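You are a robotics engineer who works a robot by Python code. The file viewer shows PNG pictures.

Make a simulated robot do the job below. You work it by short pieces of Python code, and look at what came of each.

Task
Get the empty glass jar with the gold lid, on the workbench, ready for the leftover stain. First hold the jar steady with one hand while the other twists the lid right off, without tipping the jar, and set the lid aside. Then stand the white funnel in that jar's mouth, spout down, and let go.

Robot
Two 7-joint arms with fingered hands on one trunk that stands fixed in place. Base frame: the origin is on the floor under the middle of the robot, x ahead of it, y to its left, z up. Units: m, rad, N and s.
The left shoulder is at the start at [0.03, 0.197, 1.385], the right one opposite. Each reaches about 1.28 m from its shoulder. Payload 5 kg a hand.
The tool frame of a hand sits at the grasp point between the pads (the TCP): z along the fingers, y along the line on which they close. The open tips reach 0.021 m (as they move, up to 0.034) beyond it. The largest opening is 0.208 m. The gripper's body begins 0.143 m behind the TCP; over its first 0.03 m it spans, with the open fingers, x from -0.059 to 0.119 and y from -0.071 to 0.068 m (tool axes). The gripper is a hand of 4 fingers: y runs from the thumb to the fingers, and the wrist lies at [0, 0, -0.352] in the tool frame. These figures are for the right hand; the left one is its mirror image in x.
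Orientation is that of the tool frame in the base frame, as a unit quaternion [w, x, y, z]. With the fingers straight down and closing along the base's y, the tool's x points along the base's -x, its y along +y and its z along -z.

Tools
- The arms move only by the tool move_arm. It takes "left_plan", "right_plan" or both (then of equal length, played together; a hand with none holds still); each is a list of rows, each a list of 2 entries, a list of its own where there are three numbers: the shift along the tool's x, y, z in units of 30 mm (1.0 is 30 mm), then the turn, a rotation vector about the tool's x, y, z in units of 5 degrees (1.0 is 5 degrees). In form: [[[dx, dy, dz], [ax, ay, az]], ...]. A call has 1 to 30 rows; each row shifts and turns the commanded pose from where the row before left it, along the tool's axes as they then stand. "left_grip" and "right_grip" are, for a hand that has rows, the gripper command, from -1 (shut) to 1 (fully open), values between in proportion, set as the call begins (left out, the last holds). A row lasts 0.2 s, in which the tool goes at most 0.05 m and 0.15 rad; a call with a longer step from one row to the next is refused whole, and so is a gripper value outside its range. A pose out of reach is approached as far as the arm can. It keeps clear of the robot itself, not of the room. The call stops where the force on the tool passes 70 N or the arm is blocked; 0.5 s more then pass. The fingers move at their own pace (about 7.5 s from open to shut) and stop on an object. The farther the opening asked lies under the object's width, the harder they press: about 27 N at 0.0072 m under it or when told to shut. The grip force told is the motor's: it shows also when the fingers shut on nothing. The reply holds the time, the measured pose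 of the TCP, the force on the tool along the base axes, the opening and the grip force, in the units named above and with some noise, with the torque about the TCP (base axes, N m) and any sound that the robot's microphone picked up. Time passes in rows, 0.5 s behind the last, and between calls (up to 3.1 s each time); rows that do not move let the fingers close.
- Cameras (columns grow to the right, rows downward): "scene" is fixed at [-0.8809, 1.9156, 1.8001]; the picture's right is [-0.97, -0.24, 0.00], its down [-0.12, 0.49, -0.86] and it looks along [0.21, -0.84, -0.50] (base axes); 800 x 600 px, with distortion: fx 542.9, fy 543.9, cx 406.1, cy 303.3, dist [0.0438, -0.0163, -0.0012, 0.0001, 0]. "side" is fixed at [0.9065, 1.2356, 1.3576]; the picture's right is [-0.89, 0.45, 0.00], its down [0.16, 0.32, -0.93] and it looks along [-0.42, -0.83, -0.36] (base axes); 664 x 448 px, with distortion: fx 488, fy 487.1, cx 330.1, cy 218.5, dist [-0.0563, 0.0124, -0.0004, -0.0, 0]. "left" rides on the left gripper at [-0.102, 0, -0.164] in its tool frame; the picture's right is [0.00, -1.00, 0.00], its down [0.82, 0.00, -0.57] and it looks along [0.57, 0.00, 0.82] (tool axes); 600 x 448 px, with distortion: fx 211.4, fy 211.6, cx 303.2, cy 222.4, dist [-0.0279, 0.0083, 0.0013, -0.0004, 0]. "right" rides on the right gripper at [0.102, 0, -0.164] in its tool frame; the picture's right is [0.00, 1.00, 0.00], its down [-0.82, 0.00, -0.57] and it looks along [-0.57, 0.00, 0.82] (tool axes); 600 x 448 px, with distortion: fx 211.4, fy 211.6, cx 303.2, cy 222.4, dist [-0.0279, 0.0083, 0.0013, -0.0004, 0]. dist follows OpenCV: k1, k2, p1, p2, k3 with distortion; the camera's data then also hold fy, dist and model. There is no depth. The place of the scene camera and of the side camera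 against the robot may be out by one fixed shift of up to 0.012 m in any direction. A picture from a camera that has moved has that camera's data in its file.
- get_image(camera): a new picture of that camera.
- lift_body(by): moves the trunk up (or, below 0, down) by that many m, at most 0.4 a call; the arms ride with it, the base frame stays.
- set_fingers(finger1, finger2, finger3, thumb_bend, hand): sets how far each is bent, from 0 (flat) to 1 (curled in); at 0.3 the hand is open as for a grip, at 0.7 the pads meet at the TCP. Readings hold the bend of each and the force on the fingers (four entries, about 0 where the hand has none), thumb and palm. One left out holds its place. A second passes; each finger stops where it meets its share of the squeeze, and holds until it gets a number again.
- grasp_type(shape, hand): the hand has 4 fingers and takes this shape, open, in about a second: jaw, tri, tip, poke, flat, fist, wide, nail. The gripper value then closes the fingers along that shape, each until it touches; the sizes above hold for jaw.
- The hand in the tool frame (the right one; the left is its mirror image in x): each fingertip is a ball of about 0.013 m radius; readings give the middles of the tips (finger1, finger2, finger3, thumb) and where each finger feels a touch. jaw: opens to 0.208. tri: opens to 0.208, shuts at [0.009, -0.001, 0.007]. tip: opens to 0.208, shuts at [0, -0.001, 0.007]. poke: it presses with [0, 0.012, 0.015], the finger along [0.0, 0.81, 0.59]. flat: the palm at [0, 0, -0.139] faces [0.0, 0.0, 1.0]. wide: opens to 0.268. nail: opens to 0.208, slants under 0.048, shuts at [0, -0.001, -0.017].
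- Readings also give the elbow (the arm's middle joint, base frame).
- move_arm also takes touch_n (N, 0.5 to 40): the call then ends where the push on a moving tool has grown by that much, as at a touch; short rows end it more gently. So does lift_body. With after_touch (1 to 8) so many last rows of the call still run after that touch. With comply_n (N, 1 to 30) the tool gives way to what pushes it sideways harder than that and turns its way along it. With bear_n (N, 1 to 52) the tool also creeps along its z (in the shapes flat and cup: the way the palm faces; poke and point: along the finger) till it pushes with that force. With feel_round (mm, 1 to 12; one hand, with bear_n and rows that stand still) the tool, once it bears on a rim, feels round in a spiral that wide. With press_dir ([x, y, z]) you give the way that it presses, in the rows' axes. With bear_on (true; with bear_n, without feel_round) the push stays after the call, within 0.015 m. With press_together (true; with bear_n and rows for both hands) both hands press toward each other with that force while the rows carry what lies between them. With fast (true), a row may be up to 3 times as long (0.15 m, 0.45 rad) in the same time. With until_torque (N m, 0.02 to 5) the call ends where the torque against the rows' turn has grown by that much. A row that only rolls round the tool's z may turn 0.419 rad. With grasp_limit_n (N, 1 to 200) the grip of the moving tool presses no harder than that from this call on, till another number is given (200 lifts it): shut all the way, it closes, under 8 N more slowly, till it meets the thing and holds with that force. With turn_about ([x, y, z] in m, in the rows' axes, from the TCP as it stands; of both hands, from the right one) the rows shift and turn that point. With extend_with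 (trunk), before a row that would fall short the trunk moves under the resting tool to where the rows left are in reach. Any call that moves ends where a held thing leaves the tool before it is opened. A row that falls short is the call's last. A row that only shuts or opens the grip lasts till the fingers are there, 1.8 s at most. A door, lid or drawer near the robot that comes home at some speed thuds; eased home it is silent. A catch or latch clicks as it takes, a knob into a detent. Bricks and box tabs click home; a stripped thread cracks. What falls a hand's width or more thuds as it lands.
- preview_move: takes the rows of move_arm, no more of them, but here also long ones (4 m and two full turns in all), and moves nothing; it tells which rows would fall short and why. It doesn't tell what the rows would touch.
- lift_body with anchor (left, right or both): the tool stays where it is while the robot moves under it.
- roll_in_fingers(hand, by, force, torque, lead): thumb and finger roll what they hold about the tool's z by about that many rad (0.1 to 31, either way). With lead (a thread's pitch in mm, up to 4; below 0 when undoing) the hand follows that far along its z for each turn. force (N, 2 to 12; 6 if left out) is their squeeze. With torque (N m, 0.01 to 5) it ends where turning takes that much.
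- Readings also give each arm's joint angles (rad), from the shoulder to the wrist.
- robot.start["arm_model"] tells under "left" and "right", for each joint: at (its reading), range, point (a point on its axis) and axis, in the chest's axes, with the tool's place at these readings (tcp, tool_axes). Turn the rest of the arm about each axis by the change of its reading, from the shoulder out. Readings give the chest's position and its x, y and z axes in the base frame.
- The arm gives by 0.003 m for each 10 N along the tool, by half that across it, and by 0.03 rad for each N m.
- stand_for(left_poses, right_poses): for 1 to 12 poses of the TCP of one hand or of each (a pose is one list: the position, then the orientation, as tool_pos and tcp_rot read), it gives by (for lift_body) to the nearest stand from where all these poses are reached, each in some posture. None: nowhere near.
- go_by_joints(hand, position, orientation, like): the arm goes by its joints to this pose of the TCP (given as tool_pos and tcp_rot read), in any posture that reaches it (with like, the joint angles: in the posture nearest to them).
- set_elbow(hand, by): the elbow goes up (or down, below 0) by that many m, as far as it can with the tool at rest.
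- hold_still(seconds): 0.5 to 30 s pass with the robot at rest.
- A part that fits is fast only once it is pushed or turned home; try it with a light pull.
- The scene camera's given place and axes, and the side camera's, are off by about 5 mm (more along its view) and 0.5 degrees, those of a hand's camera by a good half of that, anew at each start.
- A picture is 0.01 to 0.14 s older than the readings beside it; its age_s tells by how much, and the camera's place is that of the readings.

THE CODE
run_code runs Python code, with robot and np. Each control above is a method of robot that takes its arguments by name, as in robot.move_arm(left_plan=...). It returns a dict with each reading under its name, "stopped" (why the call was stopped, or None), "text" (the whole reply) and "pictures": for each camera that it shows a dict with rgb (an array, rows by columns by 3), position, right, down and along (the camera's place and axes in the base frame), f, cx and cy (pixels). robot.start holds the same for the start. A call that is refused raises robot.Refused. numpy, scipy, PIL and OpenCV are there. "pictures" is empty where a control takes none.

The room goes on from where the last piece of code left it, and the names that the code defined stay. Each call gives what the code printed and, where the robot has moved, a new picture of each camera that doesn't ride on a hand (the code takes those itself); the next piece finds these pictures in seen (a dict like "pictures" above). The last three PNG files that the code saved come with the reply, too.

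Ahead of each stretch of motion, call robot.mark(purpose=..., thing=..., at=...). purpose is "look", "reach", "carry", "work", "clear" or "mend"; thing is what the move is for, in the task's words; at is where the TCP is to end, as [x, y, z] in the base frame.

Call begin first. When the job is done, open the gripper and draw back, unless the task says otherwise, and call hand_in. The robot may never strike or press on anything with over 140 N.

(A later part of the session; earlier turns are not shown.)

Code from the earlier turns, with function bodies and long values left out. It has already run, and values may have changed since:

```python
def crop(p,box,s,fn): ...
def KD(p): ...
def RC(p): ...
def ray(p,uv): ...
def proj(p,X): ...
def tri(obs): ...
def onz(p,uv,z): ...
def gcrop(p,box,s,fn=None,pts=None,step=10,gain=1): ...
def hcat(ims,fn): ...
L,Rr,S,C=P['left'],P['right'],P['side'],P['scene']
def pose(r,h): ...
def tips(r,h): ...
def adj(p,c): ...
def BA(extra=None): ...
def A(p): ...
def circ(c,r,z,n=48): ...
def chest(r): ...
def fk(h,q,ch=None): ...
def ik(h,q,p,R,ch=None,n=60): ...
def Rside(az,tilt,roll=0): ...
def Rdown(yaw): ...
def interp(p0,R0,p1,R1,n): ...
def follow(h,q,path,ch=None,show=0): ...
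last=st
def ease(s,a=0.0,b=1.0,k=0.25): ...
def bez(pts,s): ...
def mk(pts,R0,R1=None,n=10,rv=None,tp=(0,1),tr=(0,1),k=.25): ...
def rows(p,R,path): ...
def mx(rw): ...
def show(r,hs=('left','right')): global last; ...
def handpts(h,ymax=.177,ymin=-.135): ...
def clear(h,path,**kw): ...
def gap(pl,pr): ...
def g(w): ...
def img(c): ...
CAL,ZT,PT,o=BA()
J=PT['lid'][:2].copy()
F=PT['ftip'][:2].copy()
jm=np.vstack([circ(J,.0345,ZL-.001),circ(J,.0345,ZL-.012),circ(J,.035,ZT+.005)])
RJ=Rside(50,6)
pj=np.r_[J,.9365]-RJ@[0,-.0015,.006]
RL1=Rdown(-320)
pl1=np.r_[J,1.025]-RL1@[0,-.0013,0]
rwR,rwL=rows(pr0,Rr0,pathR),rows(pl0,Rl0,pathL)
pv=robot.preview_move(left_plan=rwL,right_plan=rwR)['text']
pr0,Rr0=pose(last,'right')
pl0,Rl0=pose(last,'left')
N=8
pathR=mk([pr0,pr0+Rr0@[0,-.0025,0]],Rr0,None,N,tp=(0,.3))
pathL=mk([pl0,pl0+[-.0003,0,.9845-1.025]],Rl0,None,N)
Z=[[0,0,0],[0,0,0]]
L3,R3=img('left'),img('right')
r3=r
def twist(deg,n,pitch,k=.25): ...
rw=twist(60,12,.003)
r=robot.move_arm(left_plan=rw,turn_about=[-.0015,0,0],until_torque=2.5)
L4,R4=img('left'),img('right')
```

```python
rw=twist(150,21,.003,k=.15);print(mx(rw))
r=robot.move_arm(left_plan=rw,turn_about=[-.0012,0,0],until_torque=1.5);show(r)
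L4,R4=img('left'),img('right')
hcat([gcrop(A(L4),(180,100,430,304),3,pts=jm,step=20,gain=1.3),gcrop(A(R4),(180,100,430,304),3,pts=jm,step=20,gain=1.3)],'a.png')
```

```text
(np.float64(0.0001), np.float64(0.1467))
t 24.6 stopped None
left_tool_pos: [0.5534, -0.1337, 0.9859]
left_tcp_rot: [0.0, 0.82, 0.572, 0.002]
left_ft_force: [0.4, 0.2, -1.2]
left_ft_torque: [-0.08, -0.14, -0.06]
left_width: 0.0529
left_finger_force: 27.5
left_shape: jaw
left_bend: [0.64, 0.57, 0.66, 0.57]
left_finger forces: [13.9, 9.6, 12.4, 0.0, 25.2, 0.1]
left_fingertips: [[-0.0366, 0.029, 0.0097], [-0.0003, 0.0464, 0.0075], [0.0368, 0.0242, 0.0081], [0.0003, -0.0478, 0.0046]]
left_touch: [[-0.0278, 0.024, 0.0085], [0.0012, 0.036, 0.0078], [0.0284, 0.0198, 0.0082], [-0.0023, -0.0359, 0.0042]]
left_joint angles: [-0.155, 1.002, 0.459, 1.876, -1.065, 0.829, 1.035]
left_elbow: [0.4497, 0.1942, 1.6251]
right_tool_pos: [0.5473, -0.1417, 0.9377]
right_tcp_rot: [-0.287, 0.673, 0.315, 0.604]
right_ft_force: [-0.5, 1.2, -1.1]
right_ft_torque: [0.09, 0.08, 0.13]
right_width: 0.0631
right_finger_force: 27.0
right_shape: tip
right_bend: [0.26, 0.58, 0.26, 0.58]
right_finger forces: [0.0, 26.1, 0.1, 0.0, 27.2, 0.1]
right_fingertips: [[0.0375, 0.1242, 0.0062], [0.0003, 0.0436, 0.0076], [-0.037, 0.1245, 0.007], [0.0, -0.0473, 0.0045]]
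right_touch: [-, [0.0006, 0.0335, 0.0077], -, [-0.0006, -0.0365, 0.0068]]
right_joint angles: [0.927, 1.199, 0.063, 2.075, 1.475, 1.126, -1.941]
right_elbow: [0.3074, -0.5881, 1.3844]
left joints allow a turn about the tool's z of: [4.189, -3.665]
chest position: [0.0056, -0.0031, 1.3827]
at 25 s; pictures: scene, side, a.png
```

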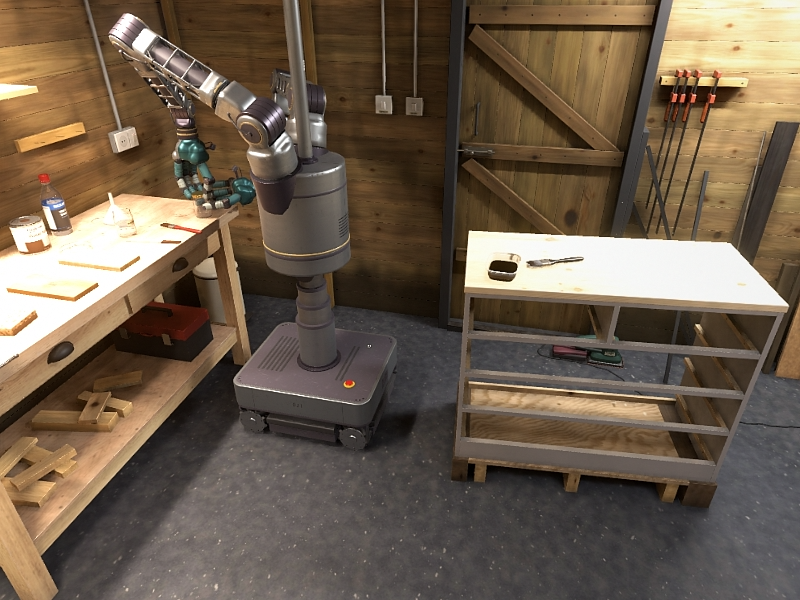

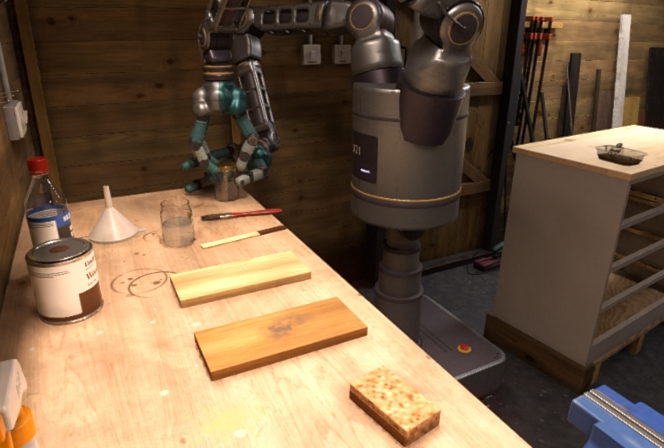

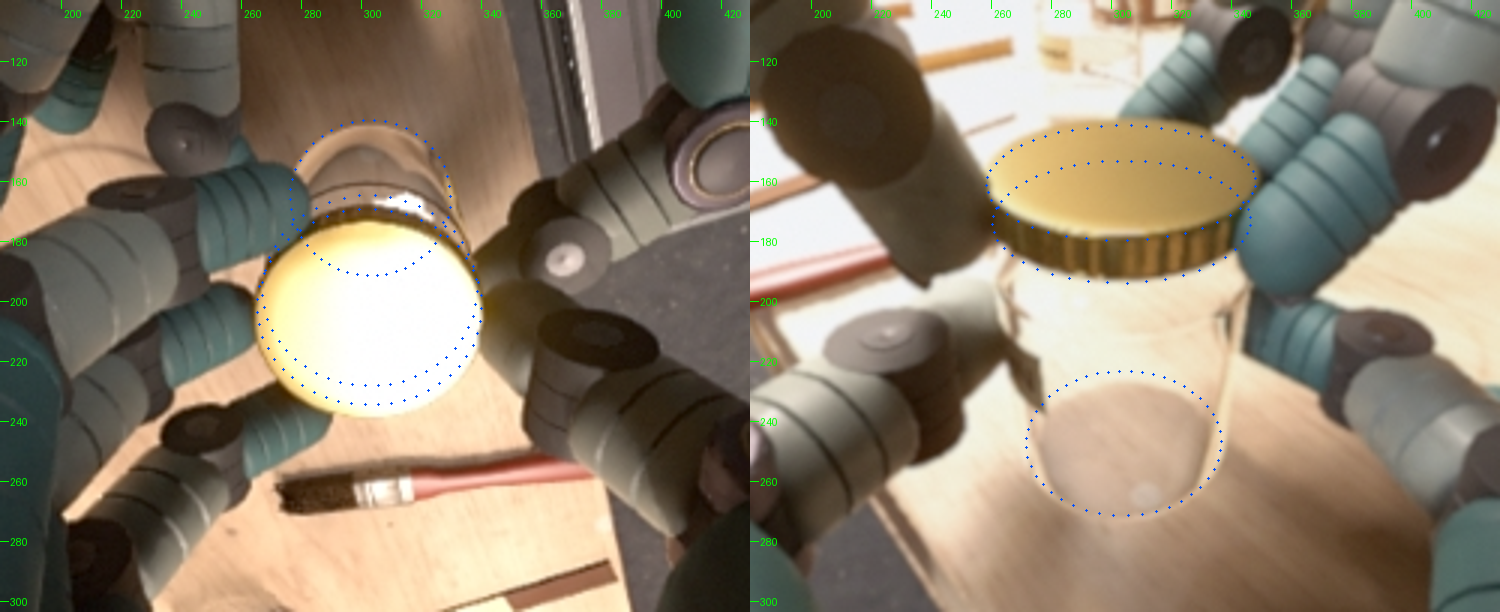

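```python
rw=twist(150,21,.003,k=.15)
r=robot.move_arm(left_plan=rw,turn_about=[-.0012,0,0],until_torque=1.5);show(r)
if r['stopped'] is None and np.linalg.norm(r['left_ft_force'])<8:
    robot.mark(purpose='work',thing='the gold lid',at=(np.array(r['left_tool_pos'])+[0,0,.022]).tolist())
    rw=[[[0,0,-d/30],[0,0,0]] for d in(1,1,1.5,2,3,4.5,4.5,4.5)]
    r=robot.move_arm(left_plan=rw,touch_n=4);show(r)
L4,R4=img('left'),img('right')
hcat([gcrop(A(L4),(180,80,430,304),3,pts=jm,step=20,gain=1.3),gcrop(A(R4),(180,80,430,304),3,pts=jm,step=20,gain=1)],'a.png')
```

```text
t 29.1 stopped None
left_tool_pos: [0.5513, -0.1355, 0.9875]
left_tcp_rot: [-0.003, -0.34, 0.94, -0.002]
left_ft_force: [-0.3, 0.3, 0.0]
left_ft_torque: [0.0, 0.03, 0.0]
left_width: 0.0531
left_finger_force: 27.3
left_shape: jaw
left_bend: [0.64, 0.57, 0.66, 0.57]
left_finger forces: [13.1, 10.3, 12.0, 0.0, 26.2, 0.1]
left_fingertips: [[-0.0366, 0.029, 0.0097], [-0.0003, 0.0464, 0.0075], [0.0368, 0.0242, 0.0081], [0.0001, -0.0472, 0.0051]]
left_touch: [[-0.0281, 0.0245, 0.0092], [0.001, 0.0362, 0.0072], [0.0289, 0.0197, 0.0085], [-0.0017, -0.0355, 0.0051]]
left_joint angles: [-0.775, 0.963, -0.325, 1.876, -0.047, 0.515, 2.868]
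left_elbow: [0.3371, 0.015, 1.7065]
right_tool_pos: [0.5476, -0.1417, 0.9376]
right_tcp_rot: [-0.285, 0.674, 0.314, 0.605]
right_ft_force: [-0.5, 0.0, 0.3]
right_ft_torque: [-0.01, 0.03, -0.03]
right_width: 0.0631
right_finger_force: 26.8
right_shape: tip
right_bend: [0.26, 0.58, 0.26, 0.58]
right_finger forces: [0.0, 26.4, 0.1, 0.0, 26.4, 0.0]
right_fingertips: [[0.0375, 0.1242, 0.0062], [0.0003, 0.0436, 0.0076], [-0.037, 0.1245, 0.007], [0.0, -0.0473, 0.0045]]
right_touch: [-, [0.0007, 0.034, 0.007], -, [-0.0006, -0.0364, 0.007]]
right_joint angles: [0.927, 1.199, 0.065, 2.077, 1.478, 1.124, -1.946]
right_elbow: [0.3074, -0.5881, 1.3844]
left joints allow a turn about the tool's z of: [6.283, -1.047]
chest position: [0.0053, -0.0035, 1.383]
t 31.2 stopped None
left_tool_pos: [0.5507, -0.1374, 1.0095]
left_tcp_rot: [-0.003, -0.339, 0.941, 0.003]
left_ft_force: [0.8, -0.5, -0.5]
left_ft_torque: [0.04, -0.02, 0.02]
left_width: 0.053
left_finger_force: 26.9
left_shape: jaw
left_bend: [0.64, 0.58, 0.66, 0.57]
left_finger forces: [11.9, 10.0, 8.3, 0.0, 24.3, 0.0]
left_fingertips: [[-0.0366, 0.029, 0.0097], [0.0003, 0.0452, 0.0076], [0.0368, 0.0242, 0.0081], [0.0001, -0.0472, 0.0051]]
left_touch: [[-0.0287, 0.0221, 0.0077], [0.0, 0.0348, 0.007], [0.0285, 0.0177, 0.008], [-0.0006, -0.0351, 0.0055]]
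left_joint angles: [-0.894, 0.967, -0.463, 1.873, 0.159, 0.564, 2.698]
left_elbow: [0.3063, -0.0156, 1.7165]
right_tool_pos: [0.5476, -0.1419, 0.9375]
right_tcp_rot: [-0.285, 0.674, 0.314, 0.605]
right_ft_force: [-0.4, 0.1, -0.1]
right_ft_torque: [0.0, 0.0, 0.03]
right_width: 0.0631
right_finger_force: 26.9
right_shape: tip
right_bend: [0.26, 0.58, 0.26, 0.58]
right_finger forces: [0.0, 26.4, 0.0, 0.0, 26.5, 0.0]
right_fingertips: [[0.0375, 0.1242, 0.0062], [0.0003, 0.0436, 0.0076], [-0.037, 0.1245, 0.007], [0.0, -0.0473, 0.0045]]
right_touch: [-, [0.0003, 0.0335, 0.0064], -, [0.0, -0.0361, 0.0067]]
right_joint angles: [0.927, 1.201, 0.065, 2.075, 1.478, 1.124, -1.946]
right_elbow: [0.3074, -0.5881, 1.3844]
left joints allow a turn about the tool's z of: [6.283, -1.047]
chest position: [0.004, -0.0045, 1.3838]
at 31 s; pictures: scene, side, a.png
```

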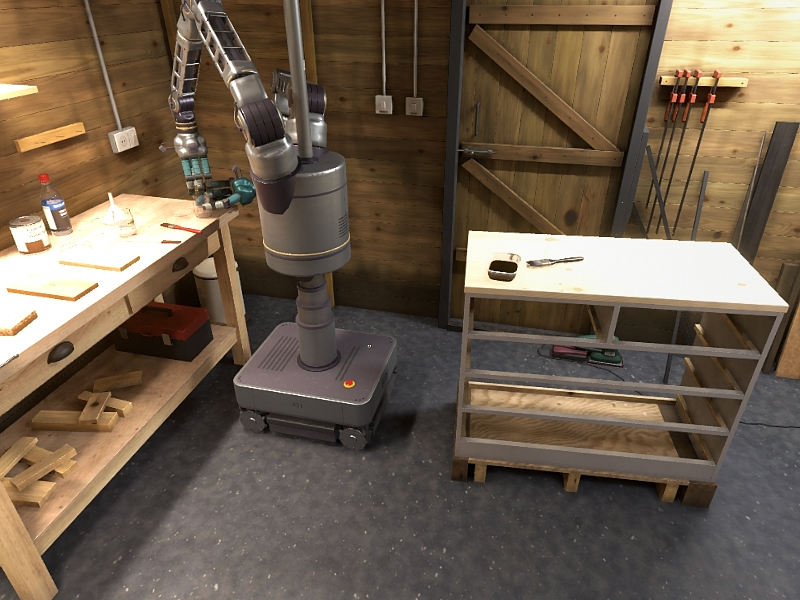

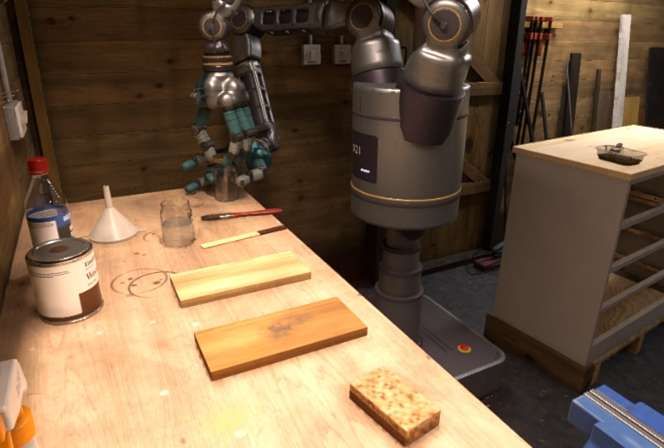

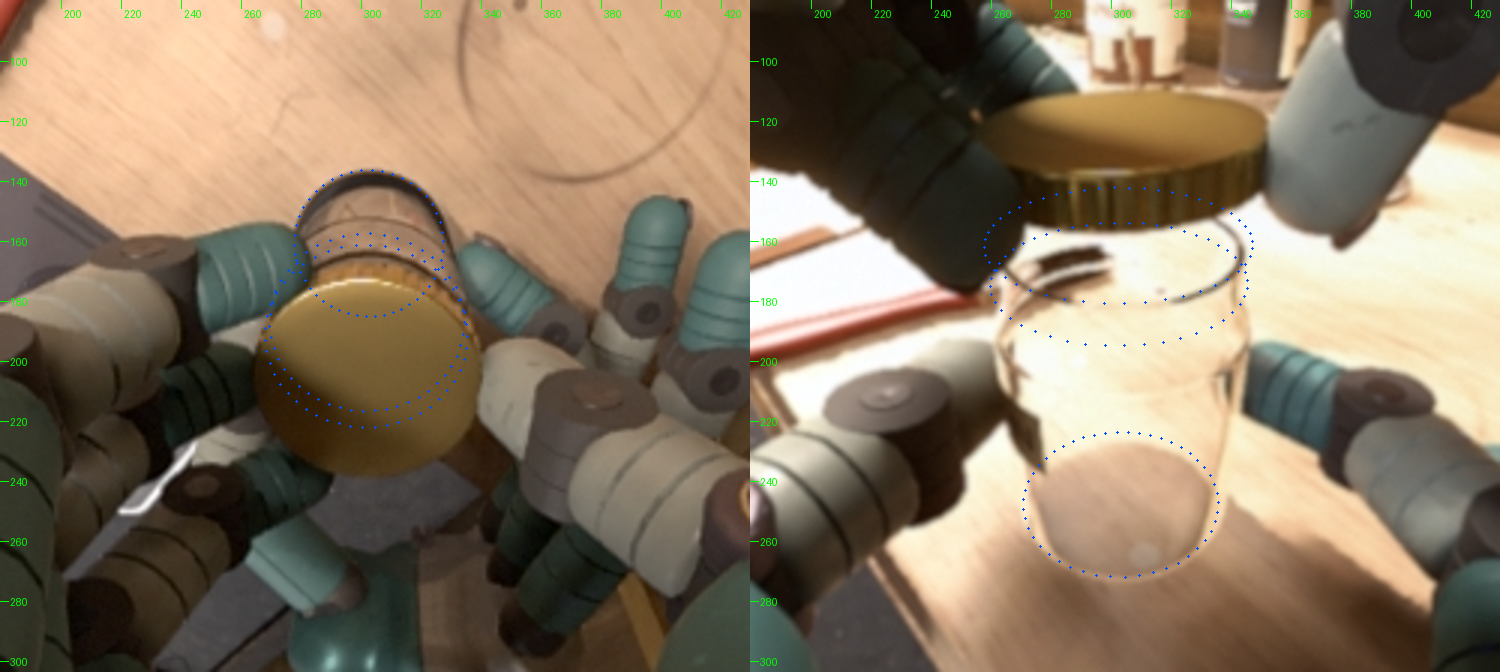

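```python
print('brush end',onz(A(L),(380,109),.885),onz(A(L),(390,110),.885))
R5=R4
pl0,Rl0=pose(last,'left')
pe=np.array([.72,-.105,.917]);N=16
pathL=mk([pl0,pl0+[0,0,.06],pe+[0,0,.16],pe],Rl0,Rdown(10),N,tr=(.1,.9))
rwL=rows(pl0,Rl0,pathL);print(mx(rwL))
pv=robot.preview_move(left_plan=rwL)['text'];print(pv)
if pv.startswith('every'):
    robot.mark(purpose='carry',thing='the gold lid',at=[.72,-.105,.905])
    r=robot.move_arm(left_plan=rwL,right_plan=[Z]*N,right_grip=g(.105));show(r)
    if r['stopped'] is None:
        r=robot.move_arm(left_plan=[[[0,0,d/30],[0,0,0]] for d in(4,3,2,1.5,1.5,1,1)],touch_n=2.5);show(r,['left'])
L4,R4=img('left'),img('right')
hcat([gcrop(A(L4),(180,80,430,304),3,step=20,gain=1.3),gcrop(A(R4),(180,60,480,304),3,pts=jm,step=20,gain=1)],'a.png')
```

```text
brush end [0.6635 0.0255 0.885 ] [0.6617 0.0019 0.885 ]
(np.float64(0.0277), np.float64(0.0539))
every row is in reach
left fingertips at the last pose, as now bent (base frame): [[0.752, -0.068, 0.909], [0.713, -0.059, 0.91], [0.68, -0.086, 0.91], [0.729, -0.15, 0.914]]
t 34.8 stopped None
left_tool_pos: [0.7216, -0.1036, 0.918]
left_tcp_rot: [0.001, -0.089, 0.996, -0.002]
left_ft_force: [0.0, -0.1, -1.0]
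left_ft_torque: [-0.01, -0.06, -0.01]
left_width: 0.053
left_finger_force: 27.1
left_shape: jaw
left_bend: [0.64, 0.58, 0.66, 0.57]
left_finger forces: [12.8, 10.0, 8.2, 0.0, 25.1, 0.0]
left_fingertips: [[-0.0374, 0.0276, 0.0084], [0.0003, 0.0452, 0.0076], [0.0368, 0.0242, 0.0081], [0.0001, -0.0472, 0.0051]]
left_touch: [[-0.0292, 0.0214, 0.0081], [-0.0004, 0.0348, 0.0068], [0.0283, 0.0181, 0.0081], [0.0, -0.0344, 0.0056]]
left_joint angles: [-0.552, 1.203, -0.333, 1.417, -0.01, 0.677, 2.164]
left_elbow: [0.4314, 0.0257, 1.5913]
right_tool_pos: [0.5476, -0.1417, 0.9379]
right_tcp_rot: [-0.285, 0.674, 0.314, 0.605]
right_ft_force: [-0.1, 0.7, -0.4]
right_ft_torque: [-0.02, 0.03, -0.01]
right_width: 0.1043
right_finger_force: 0.2
right_shape: tip
right_bend: [0.0, 0.5, 0.0, 0.5]
right_finger forces: [0.0, 0.1, 0.0, 0.0, 0.0, 0.0]
right_fingertips: [[0.0373, 0.163, -0.0181], [0.0002, 0.0653, 0.0091], [-0.0372, 0.1641, -0.0199], [0.0004, -0.0686, 0.0057]]
right_joint angles: [0.929, 1.199, 0.065, 2.077, 1.478, 1.126, -1.948]
right_elbow: [0.3074, -0.5881, 1.3844]
left joints allow a turn about the tool's z of: [5.76, -1.396]
right joints allow a turn about the tool's z of: [4.887, -1.047]
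chest position: [0.0061, -0.0039, 1.3834]
t 36.5 stopped None
left_tool_pos: [0.7209, -0.1021, 0.9052]
left_tcp_rot: [0.001, -0.089, 0.996, -0.002]
left_ft_force: [0.9, 0.4, -0.9]
left_ft_torque: [-0.03, 0.0, -0.01]
left_width: 0.053
left_finger_force: 27.0
left_shape: jaw
left_bend: [0.64, 0.58, 0.66, 0.57]
left_finger forces: [12.9, 10.0, 8.2, 0.0, 25.1, 0.1]
left_fingertips: [[-0.0374, 0.0276, 0.0084], [0.0003, 0.0452, 0.0076], [0.0368, 0.0242, 0.0081], [0.0001, -0.0472, 0.0051]]
left_touch: [[-0.0286, 0.0212, 0.0078], [-0.0001, 0.0352, 0.0069], [0.0293, 0.0181, 0.0083], [-0.0007, -0.0355, 0.006]]
left_joint angles: [-0.546, 1.22, -0.333, 1.414, -0.009, 0.658, 2.162]
left_elbow: [0.4354, 0.0229, 1.584]
left joints allow a turn about the tool's z of: [5.76, -1.396]
chest position: [0.0061, -0.0038, 1.3834]
at 37 s; pictures: scene, side, a.png
```

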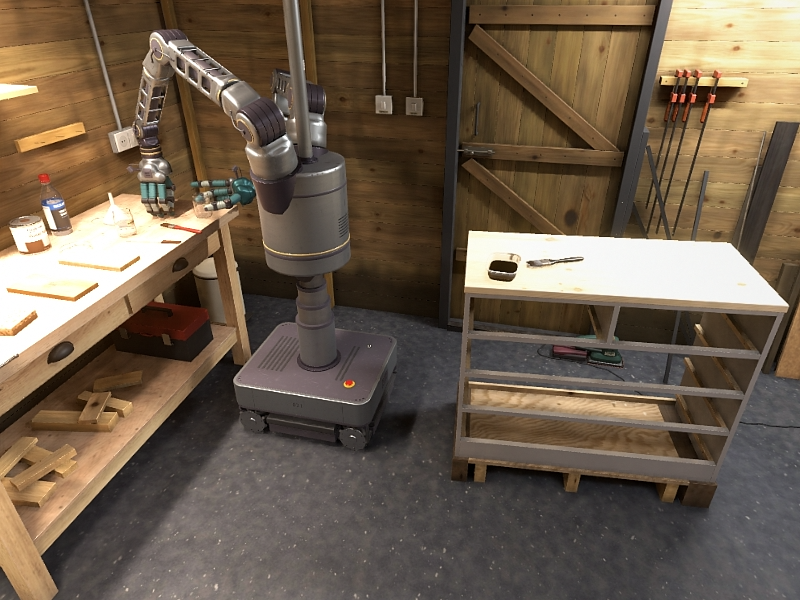

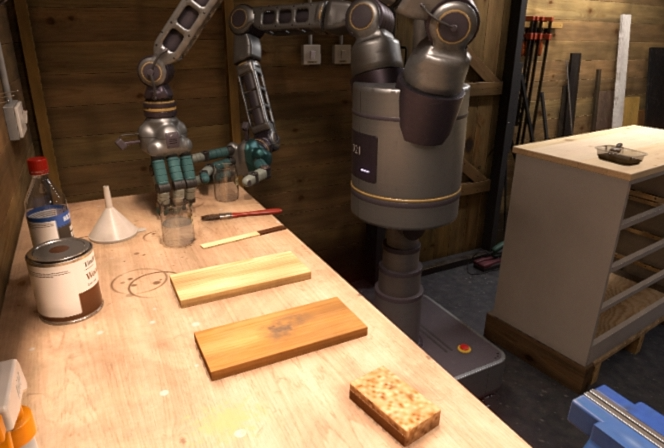

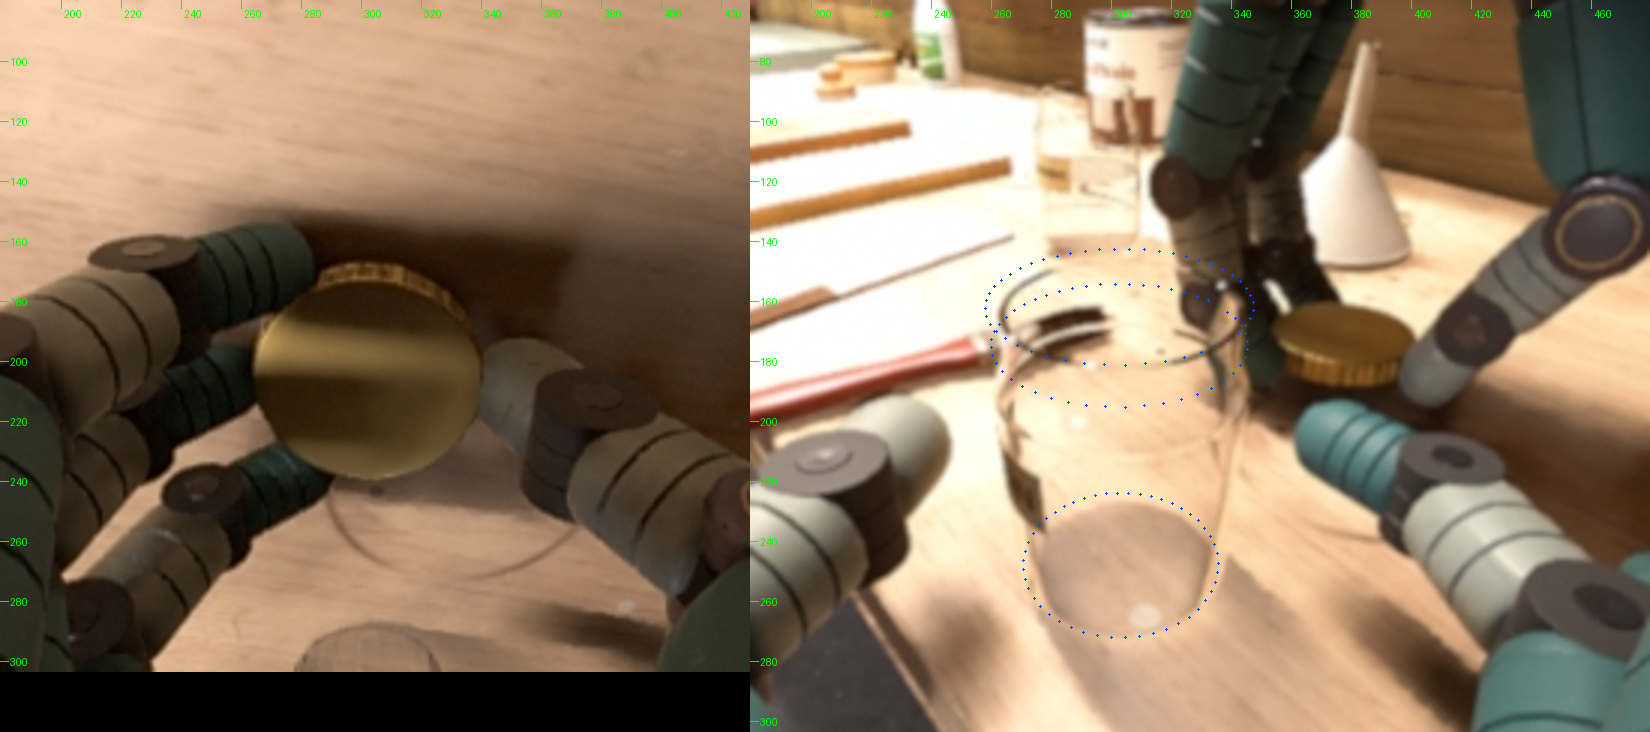

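```python
R6=R4;L6=L4
robot.mark(purpose='carry',thing='the gold lid',at=[.721,-.102,.901])
r=robot.move_arm(left_plan=[[[0,0,1/30],[0,0,0]]]*6,touch_n=2.5);show(r,['left'])
robot.mark(purpose='clear',thing='the gold lid',at=[.721,-.102,.903])
r=robot.move_arm(left_plan=[[[0,0,-d/30],[0,0,0]] for d in(.7,.5,.4,.4,.3,.3)],left_grip=g(.092));show(r,['left'])
L7,R7=img('left'),img('right')
fm=np.vstack([circ(F,.056,.883),circ(F,.0085,.9527,12),circ(F,.0068,1.006,12)])
gcrop(A(L7),(0,0,600,448),2,'a.png',pts=fm,step=50,gain=1.2)
mm=np.vstack([circ(J,.031,.981),fm])
gcrop(A(R7),(230,50,480,290),4,'b.png',pts=mm,step=20)
```

```text
t 37.6 stopped stopped in row 3 (left hand): the force on the tool changed by as much as was asked; the commanded pose now lies on the row's line, as far along as the tool got
left_tool_pos: [0.7212, -0.104, 0.9045]
left_tcp_rot: [0.001, -0.089, 0.996, -0.002]
left_ft_force: [0.0, -0.8, 0.2]
left_ft_torque: [-0.02, -0.02, -0.04]
left_width: 0.0532
left_finger_force: 27.1
left_shape: jaw
left_bend: [0.64, 0.58, 0.66, 0.57]
left_finger forces: [13.5, 10.4, 8.4, 0.1, 26.3, 0.0]
left_fingertips: [[-0.0374, 0.0276, 0.0084], [0.0003, 0.0452, 0.0076], [0.0368, 0.0242, 0.0081], [0.0001, -0.0472, 0.0051]]
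left_touch: [[-0.0297, 0.0225, 0.0085], [0.0, 0.0351, 0.0067], [0.0288, 0.0176, 0.0082], [-0.0005, -0.0354, 0.0059]]
left_joint angles: [-0.546, 1.223, -0.333, 1.412, -0.007, 0.656, 2.162]
left_elbow: [0.4344, 0.0252, 1.5818]
left joints allow a turn about the tool's z of: [5.76, -1.396]
chest position: [0.0061, -0.0038, 1.3834]
stopped in row 3 (left hand): the force on the tool changed by as much as was asked; the commanded pose now lies on the row's line, as far along as the tool got
t 40.0 stopped None
left_tool_pos: [0.7211, -0.1042, 0.9064]
left_tcp_rot: [0.002, -0.09, 0.996, -0.004]
left_ft_force: [-0.2, 0.2, -0.3]
left_ft_torque: [0.01, -0.03, 0.02]
left_width: 0.093
left_finger_force: 0.1
left_shape: jaw
left_bend: [0.52, 0.52, 0.52, 0.52]
left_finger forces: [0.0, 0.1, 0.0, 0.0, 0.0, 0.1]
left_fingertips: [[-0.0376, 0.0579, 0.008], [-0.0004, 0.0586, 0.0082], [0.0363, 0.0585, 0.0079], [0.0006, -0.0617, 0.0054]]
left_joint angles: [-0.548, 1.22, -0.333, 1.415, -0.007, 0.658, 2.162]
left_elbow: [0.4342, 0.0259, 1.5808]
left joints allow a turn about the tool's z of: [5.76, -1.396]
chest position: [0.006, -0.0038, 1.3834]
at 40 s; pictures: scene, side, a.png, b.png
```

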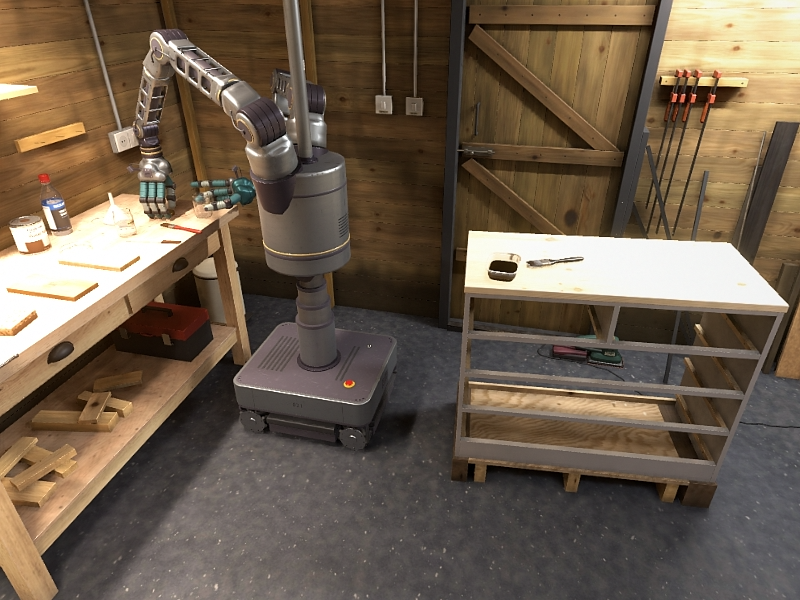

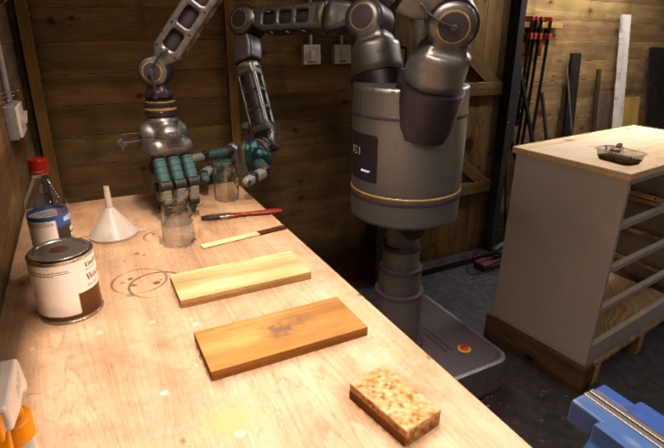

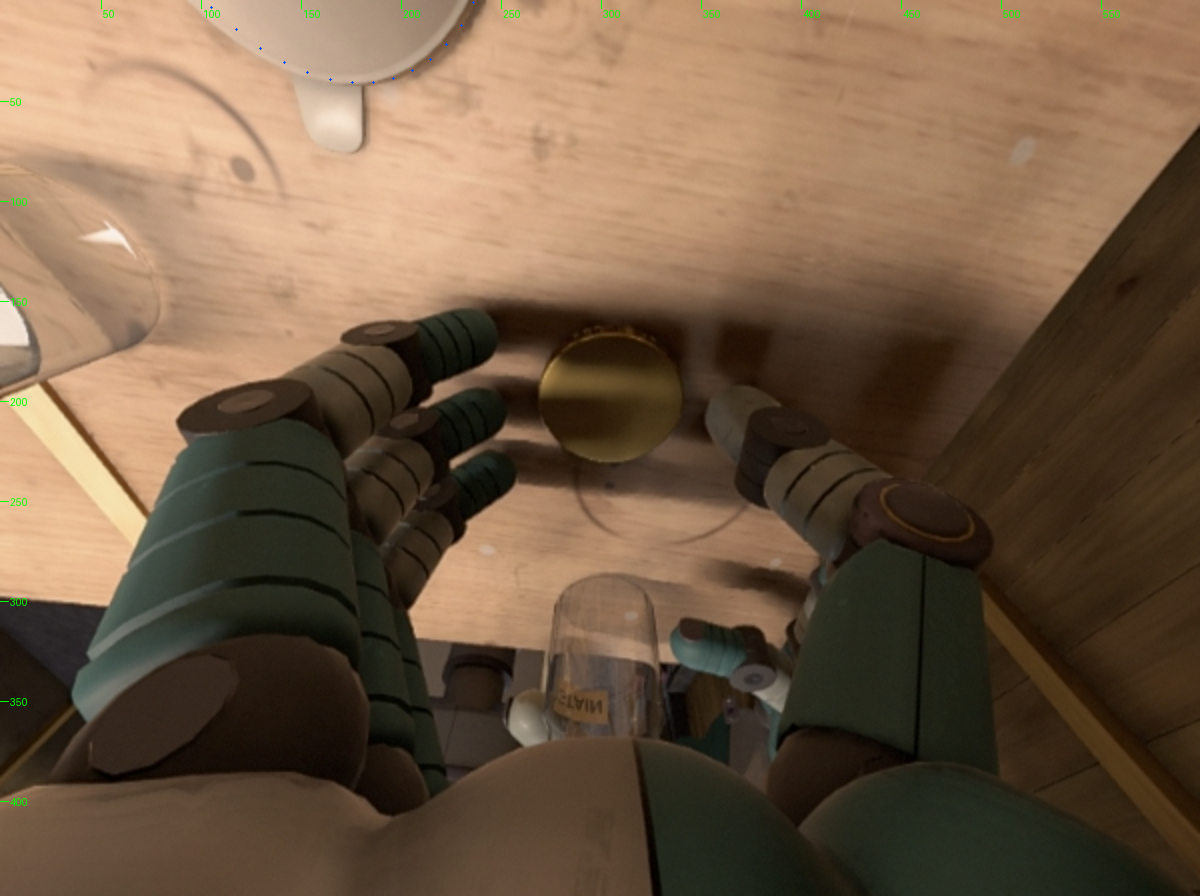

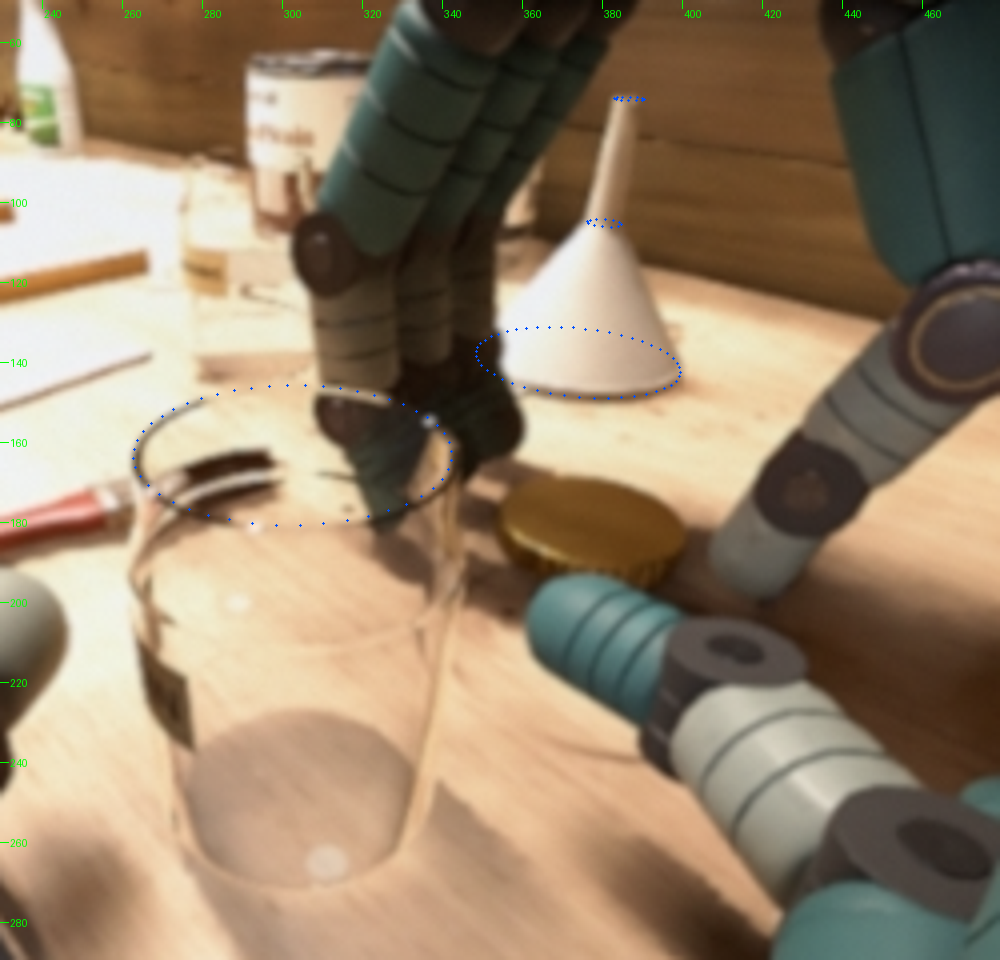

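```python
def seg(a,b,r,n=4): return [list(np.array(a)+(np.array(b)-np.array(a))*s)+[r] for s in np.linspace(0,1,n)]
def spheres(h,w,flat=False):
    s=1 if h=='right' else -1;o=[];ty=w/2+.013
    for x in(-.037,0,.037):
        if flat and x!=0: ch=[(x,.052,-.135),(x,.11,-.09),(x,.148,-.043),(x,.164,-.02)]
        else: ch=[(x,.052,-.135),(x,.08+.2*ty,-.076),(x,ty+.018,-.02),(x,ty,.008)]
        for a,b,r in zip(ch,ch[1:],(.021,.019,.015)): o+=seg(a,b,r)
    ch=[(0,-.05,-.14),(0,-.09-.2*ty,-.075),(0,-ty-.02,-.025),(0,-ty-.002,.006)]
    for a,b,r in zip(ch,ch[1:],(.025,.021,.016)): o+=seg(a,b,r)
    o+=[[x,y,z,.03] for x in(-.035,0,.035) for y in(-.045,0,.045) for z in(-.16,-.2)]
    o+=[[s*.102,0,-.164,.028]]+seg((0,0,-.24),(0,0,-.37),.07)
    return np.array(o)
def place(sp,p,R): return np.c_[p+sp[:,:3]@R.T,sp[:,3]]
CYL={'jar':(J,.036,.982),'lid':((.722,-.105),.035,.892),'jar2':((.745,.13),.042,.982),'bottle':((1.0,.183),.055,1.13),'can':((.982,.347),.06,1.0)}
def envgap(W):
    d={}
    for k,(c,r,top) in CYL.items():
        dr=np.maximum(np.linalg.norm(W[:,:2]-c,axis=1)-r,0);dz=np.maximum(W[:,2]-top,0);d[k]=(np.hypot(dr,dz)-W[:,3]).min()
    d['bench']=(np.linalg.norm(np.c_[np.maximum(.4776-W[:,0],0),np.maximum(-.301-W[:,1],0),np.maximum(W[:,2]-ZT,0)],axis=1)-W[:,3]).min()
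    d['wall']=(1.10-W[:,0]-W[:,3]).min();return d
def check(pl,pr,sl,sr):
    out={}
    for h,pa,sp in(('L',pl,sl),('R',pr,sr)):
        ds=[envgap(place(sp,*q)) for q in pa];out[h]={k:round(float(min(d[k] for d in ds)),3) for k in ds[0]}
    gs=[]
    for a,b in zip(pl,pr):
        Wa,Wb=place(sl,*a),place(sr,*b);gs.append((np.linalg.norm(Wa[:,None,:3]-Wb[None,:,:3],axis=2)-Wa[:,None,3]-Wb[None,:,3]).min())
    print(out,'between',np.round(gs,3))
pr0,Rr0=pose(r3,'right');pl0,Rl0=pose(last,'left')
RF=Rside(60,4);pf=np.r_[F,.970]-RF@[0,-.001,.007];preF=pf-.07*RF[:,2]+[0,0,.01]
N=22
pathL=mk([pl0,pl0+[0,0,.3],np.r_[J+[.01,.01],1.31]],Rl0,Rdown(-40),N,tp=(0,.75),tr=(.15,.75))
pathR=mk([pr0,pr0+[-.01,-.015,.17],[.70,-.24,1.07],preF],Rr0,RF,N,tp=(.12,1),tr=(.35,1))
check(pathL,pathR,spheres('left',.14),spheres('right',.104,True))
rwR,rwL=rows(pr0,Rr0,pathR),rows(pl0,Rl0,pathL);print(mx(rwL),mx(rwR))
print(robot.preview_move(left_plan=rwL,right_plan=rwR)['text'])
```

```text
{'L': {'jar': 0.103, 'lid': 0.035, 'jar2': 0.067, 'bottle': 0.239, 'can': 0.343, 'bench': 0.009, 'wall': 0.251}, 'R': {'jar': 0.009, 'lid': 0.047, 'jar2': 0.096, 'bottle': 0.211, 'can': 0.336, 'bench': 0.007, 'wall': 0.108}} between [0.052 0.055 0.056 0.061 0.07  0.074 0.079 0.088 0.102 0.12  0.1   0.093 0.101 0.125 0.154 0.181 0.199 0.201 0.206 0.211 0.215 0.217]
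(np.float64(0.0425), np.float64(0.0887)) (np.float64(0.0376), np.float64(0.0159))
every row is in reach
left fingertips at the last pose, as now bent (base frame): [[0.627, -0.105, 1.302], [0.599, -0.081, 1.302], [0.571, -0.057, 1.302], [0.521, -0.173, 1.304]]
right fingertips at the last pose, as now bent (base frame): [[0.978, -0.154, 1.025], [0.905, -0.082, 0.986], [0.975, -0.16, 0.951], [0.789, -0.018, 0.986]]
at 40 s; pictures: scene, side
```

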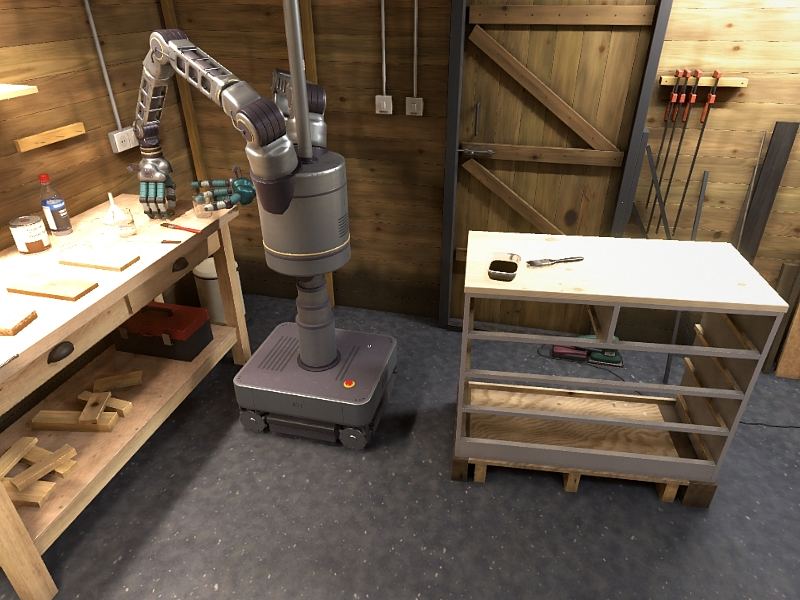

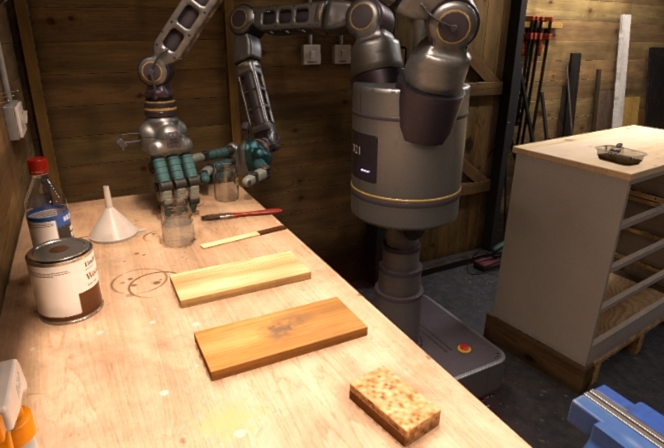

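```python
pathR=mk([pr0,pr0+[-.015,-.018,.12],pr0+[.02,-.04,.15],[.73,-.21,1.06],preF],Rr0,RF,N,tp=(.12,1),tr=(.35,1))
sp=spheres('right',.104,True)
gj=np.array([envgap(place(sp,*q))['jar'] for q in pathR]);print(np.round(gj,3))
check(pathL,pathR,spheres('left',.14),sp)
rwR=rows(pr0,Rr0,pathR);print(mx(rwR))
pv=robot.preview_move(left_plan=rwL,right_plan=rwR)['text'];print(pv)
if gj.min()>.012 and pv.startswith('every'):
    robot.mark(purpose='reach',thing='the white funnel',at=pf.tolist())
    r=robot.move_arm(left_plan=rwL,right_plan=rwR,left_grip=g(.145));show(r)
    L8,R8=img('left'),img('right');r8=r
    gcrop(A(L8),(0,0,600,448),2,'a.png',pts=mm,step=50,gain=1.2)
    gcrop(A(R8),(200,100,420,290),5,'b.png',pts=np.vstack([fm,tips(r,'right')]),step=10)
```

```text
[0.014 0.014 0.014 0.014 0.014 0.013 0.012 0.021 0.033 0.045 0.052 0.056 0.057 0.055 0.05  0.042 0.044 0.06  0.082 0.098 0.101 0.103]
{'L': {'jar': 0.103, 'lid': 0.035, 'jar2': 0.067, 'bottle': 0.239, 'can': 0.343, 'bench': 0.009, 'wall': 0.251}, 'R': {'jar': 0.012, 'lid': 0.047, 'jar2': 0.096, 'bottle': 0.211, 'can': 0.336, 'bench': 0.007, 'wall': 0.108}} between [0.052 0.055 0.056 0.062 0.071 0.077 0.083 0.091 0.104 0.12  0.114 0.101 0.101 0.118 0.144 0.172 0.198 0.2   0.205 0.211 0.215 0.217]
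(np.float64(0.041), np.float64(0.0159))
every row is in reach
left fingertips at the last pose, as now bent (base frame): [[0.627, -0.105, 1.302], [0.599, -0.081, 1.302], [0.571, -0.057, 1.302], [0.521, -0.173, 1.304]]
right fingertips at the last pose, as now bent (base frame): [[0.978, -0.155, 1.025], [0.905, -0.083, 0.986], [0.975, -0.16, 0.951], [0.789, -0.018, 0.986]]
t 45.0 stopped None
left_tool_pos: [0.5603, -0.1257, 1.3103]
left_tcp_rot: [-0.001, 0.344, 0.939, 0.001]
left_ft_force: [0.0, -0.3, 0.0]
left_ft_torque: [-0.07, -0.02, 0.02]
left_width: 0.139
left_finger_force: 0.1
left_shape: jaw
left_bend: [0.42, 0.42, 0.42, 0.44]
left_finger forces: [0.1, 0.0, 0.0, 0.0, 0.1, 0.0]
left_fingertips: [[-0.0369, 0.0843, 0.0077], [0.0007, 0.0852, 0.008], [0.0377, 0.0852, 0.0079], [0.0003, -0.0877, 0.0055]]
left_joint angles: [-0.782, 0.545, -0.178, 1.688, -0.215, 1.129, 1.6]
left_elbow: [0.2341, 0.147, 1.8165]
right_tool_pos: [0.8441, -0.0592, 0.9872]
right_tcp_rot: [-0.338, 0.633, 0.362, 0.594]
right_ft_force: [0.0, -0.5, 0.6]
right_ft_torque: [-0.09, 0.02, 0.05]
right_width: 0.1044
right_finger_force: 0.0
right_shape: tip
right_bend: [0.0, 0.5, 0.0, 0.5]
right_finger forces: [0.1, 0.1, 0.1, 0.1, 0.0, 0.0]
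right_fingertips: [[0.0373, 0.163, -0.0181], [0.0002, 0.0653, 0.0091], [-0.0372, 0.1641, -0.0199], [0.0004, -0.0686, 0.0057]]
right_joint angles: [0.55, 1.299, 0.194, 1.435, 1.403, 1.04, -1.299]
right_elbow: [0.4354, -0.4524, 1.3855]
left joints allow a turn about the tool's z of: [5.236, -2.443]
right joints allow a turn about the tool's z of: [4.189, -1.745]
chest position: [0.0044, -0.0011, 1.3829]
at 45 s; pictures: scene, side, a.png, b.png
```

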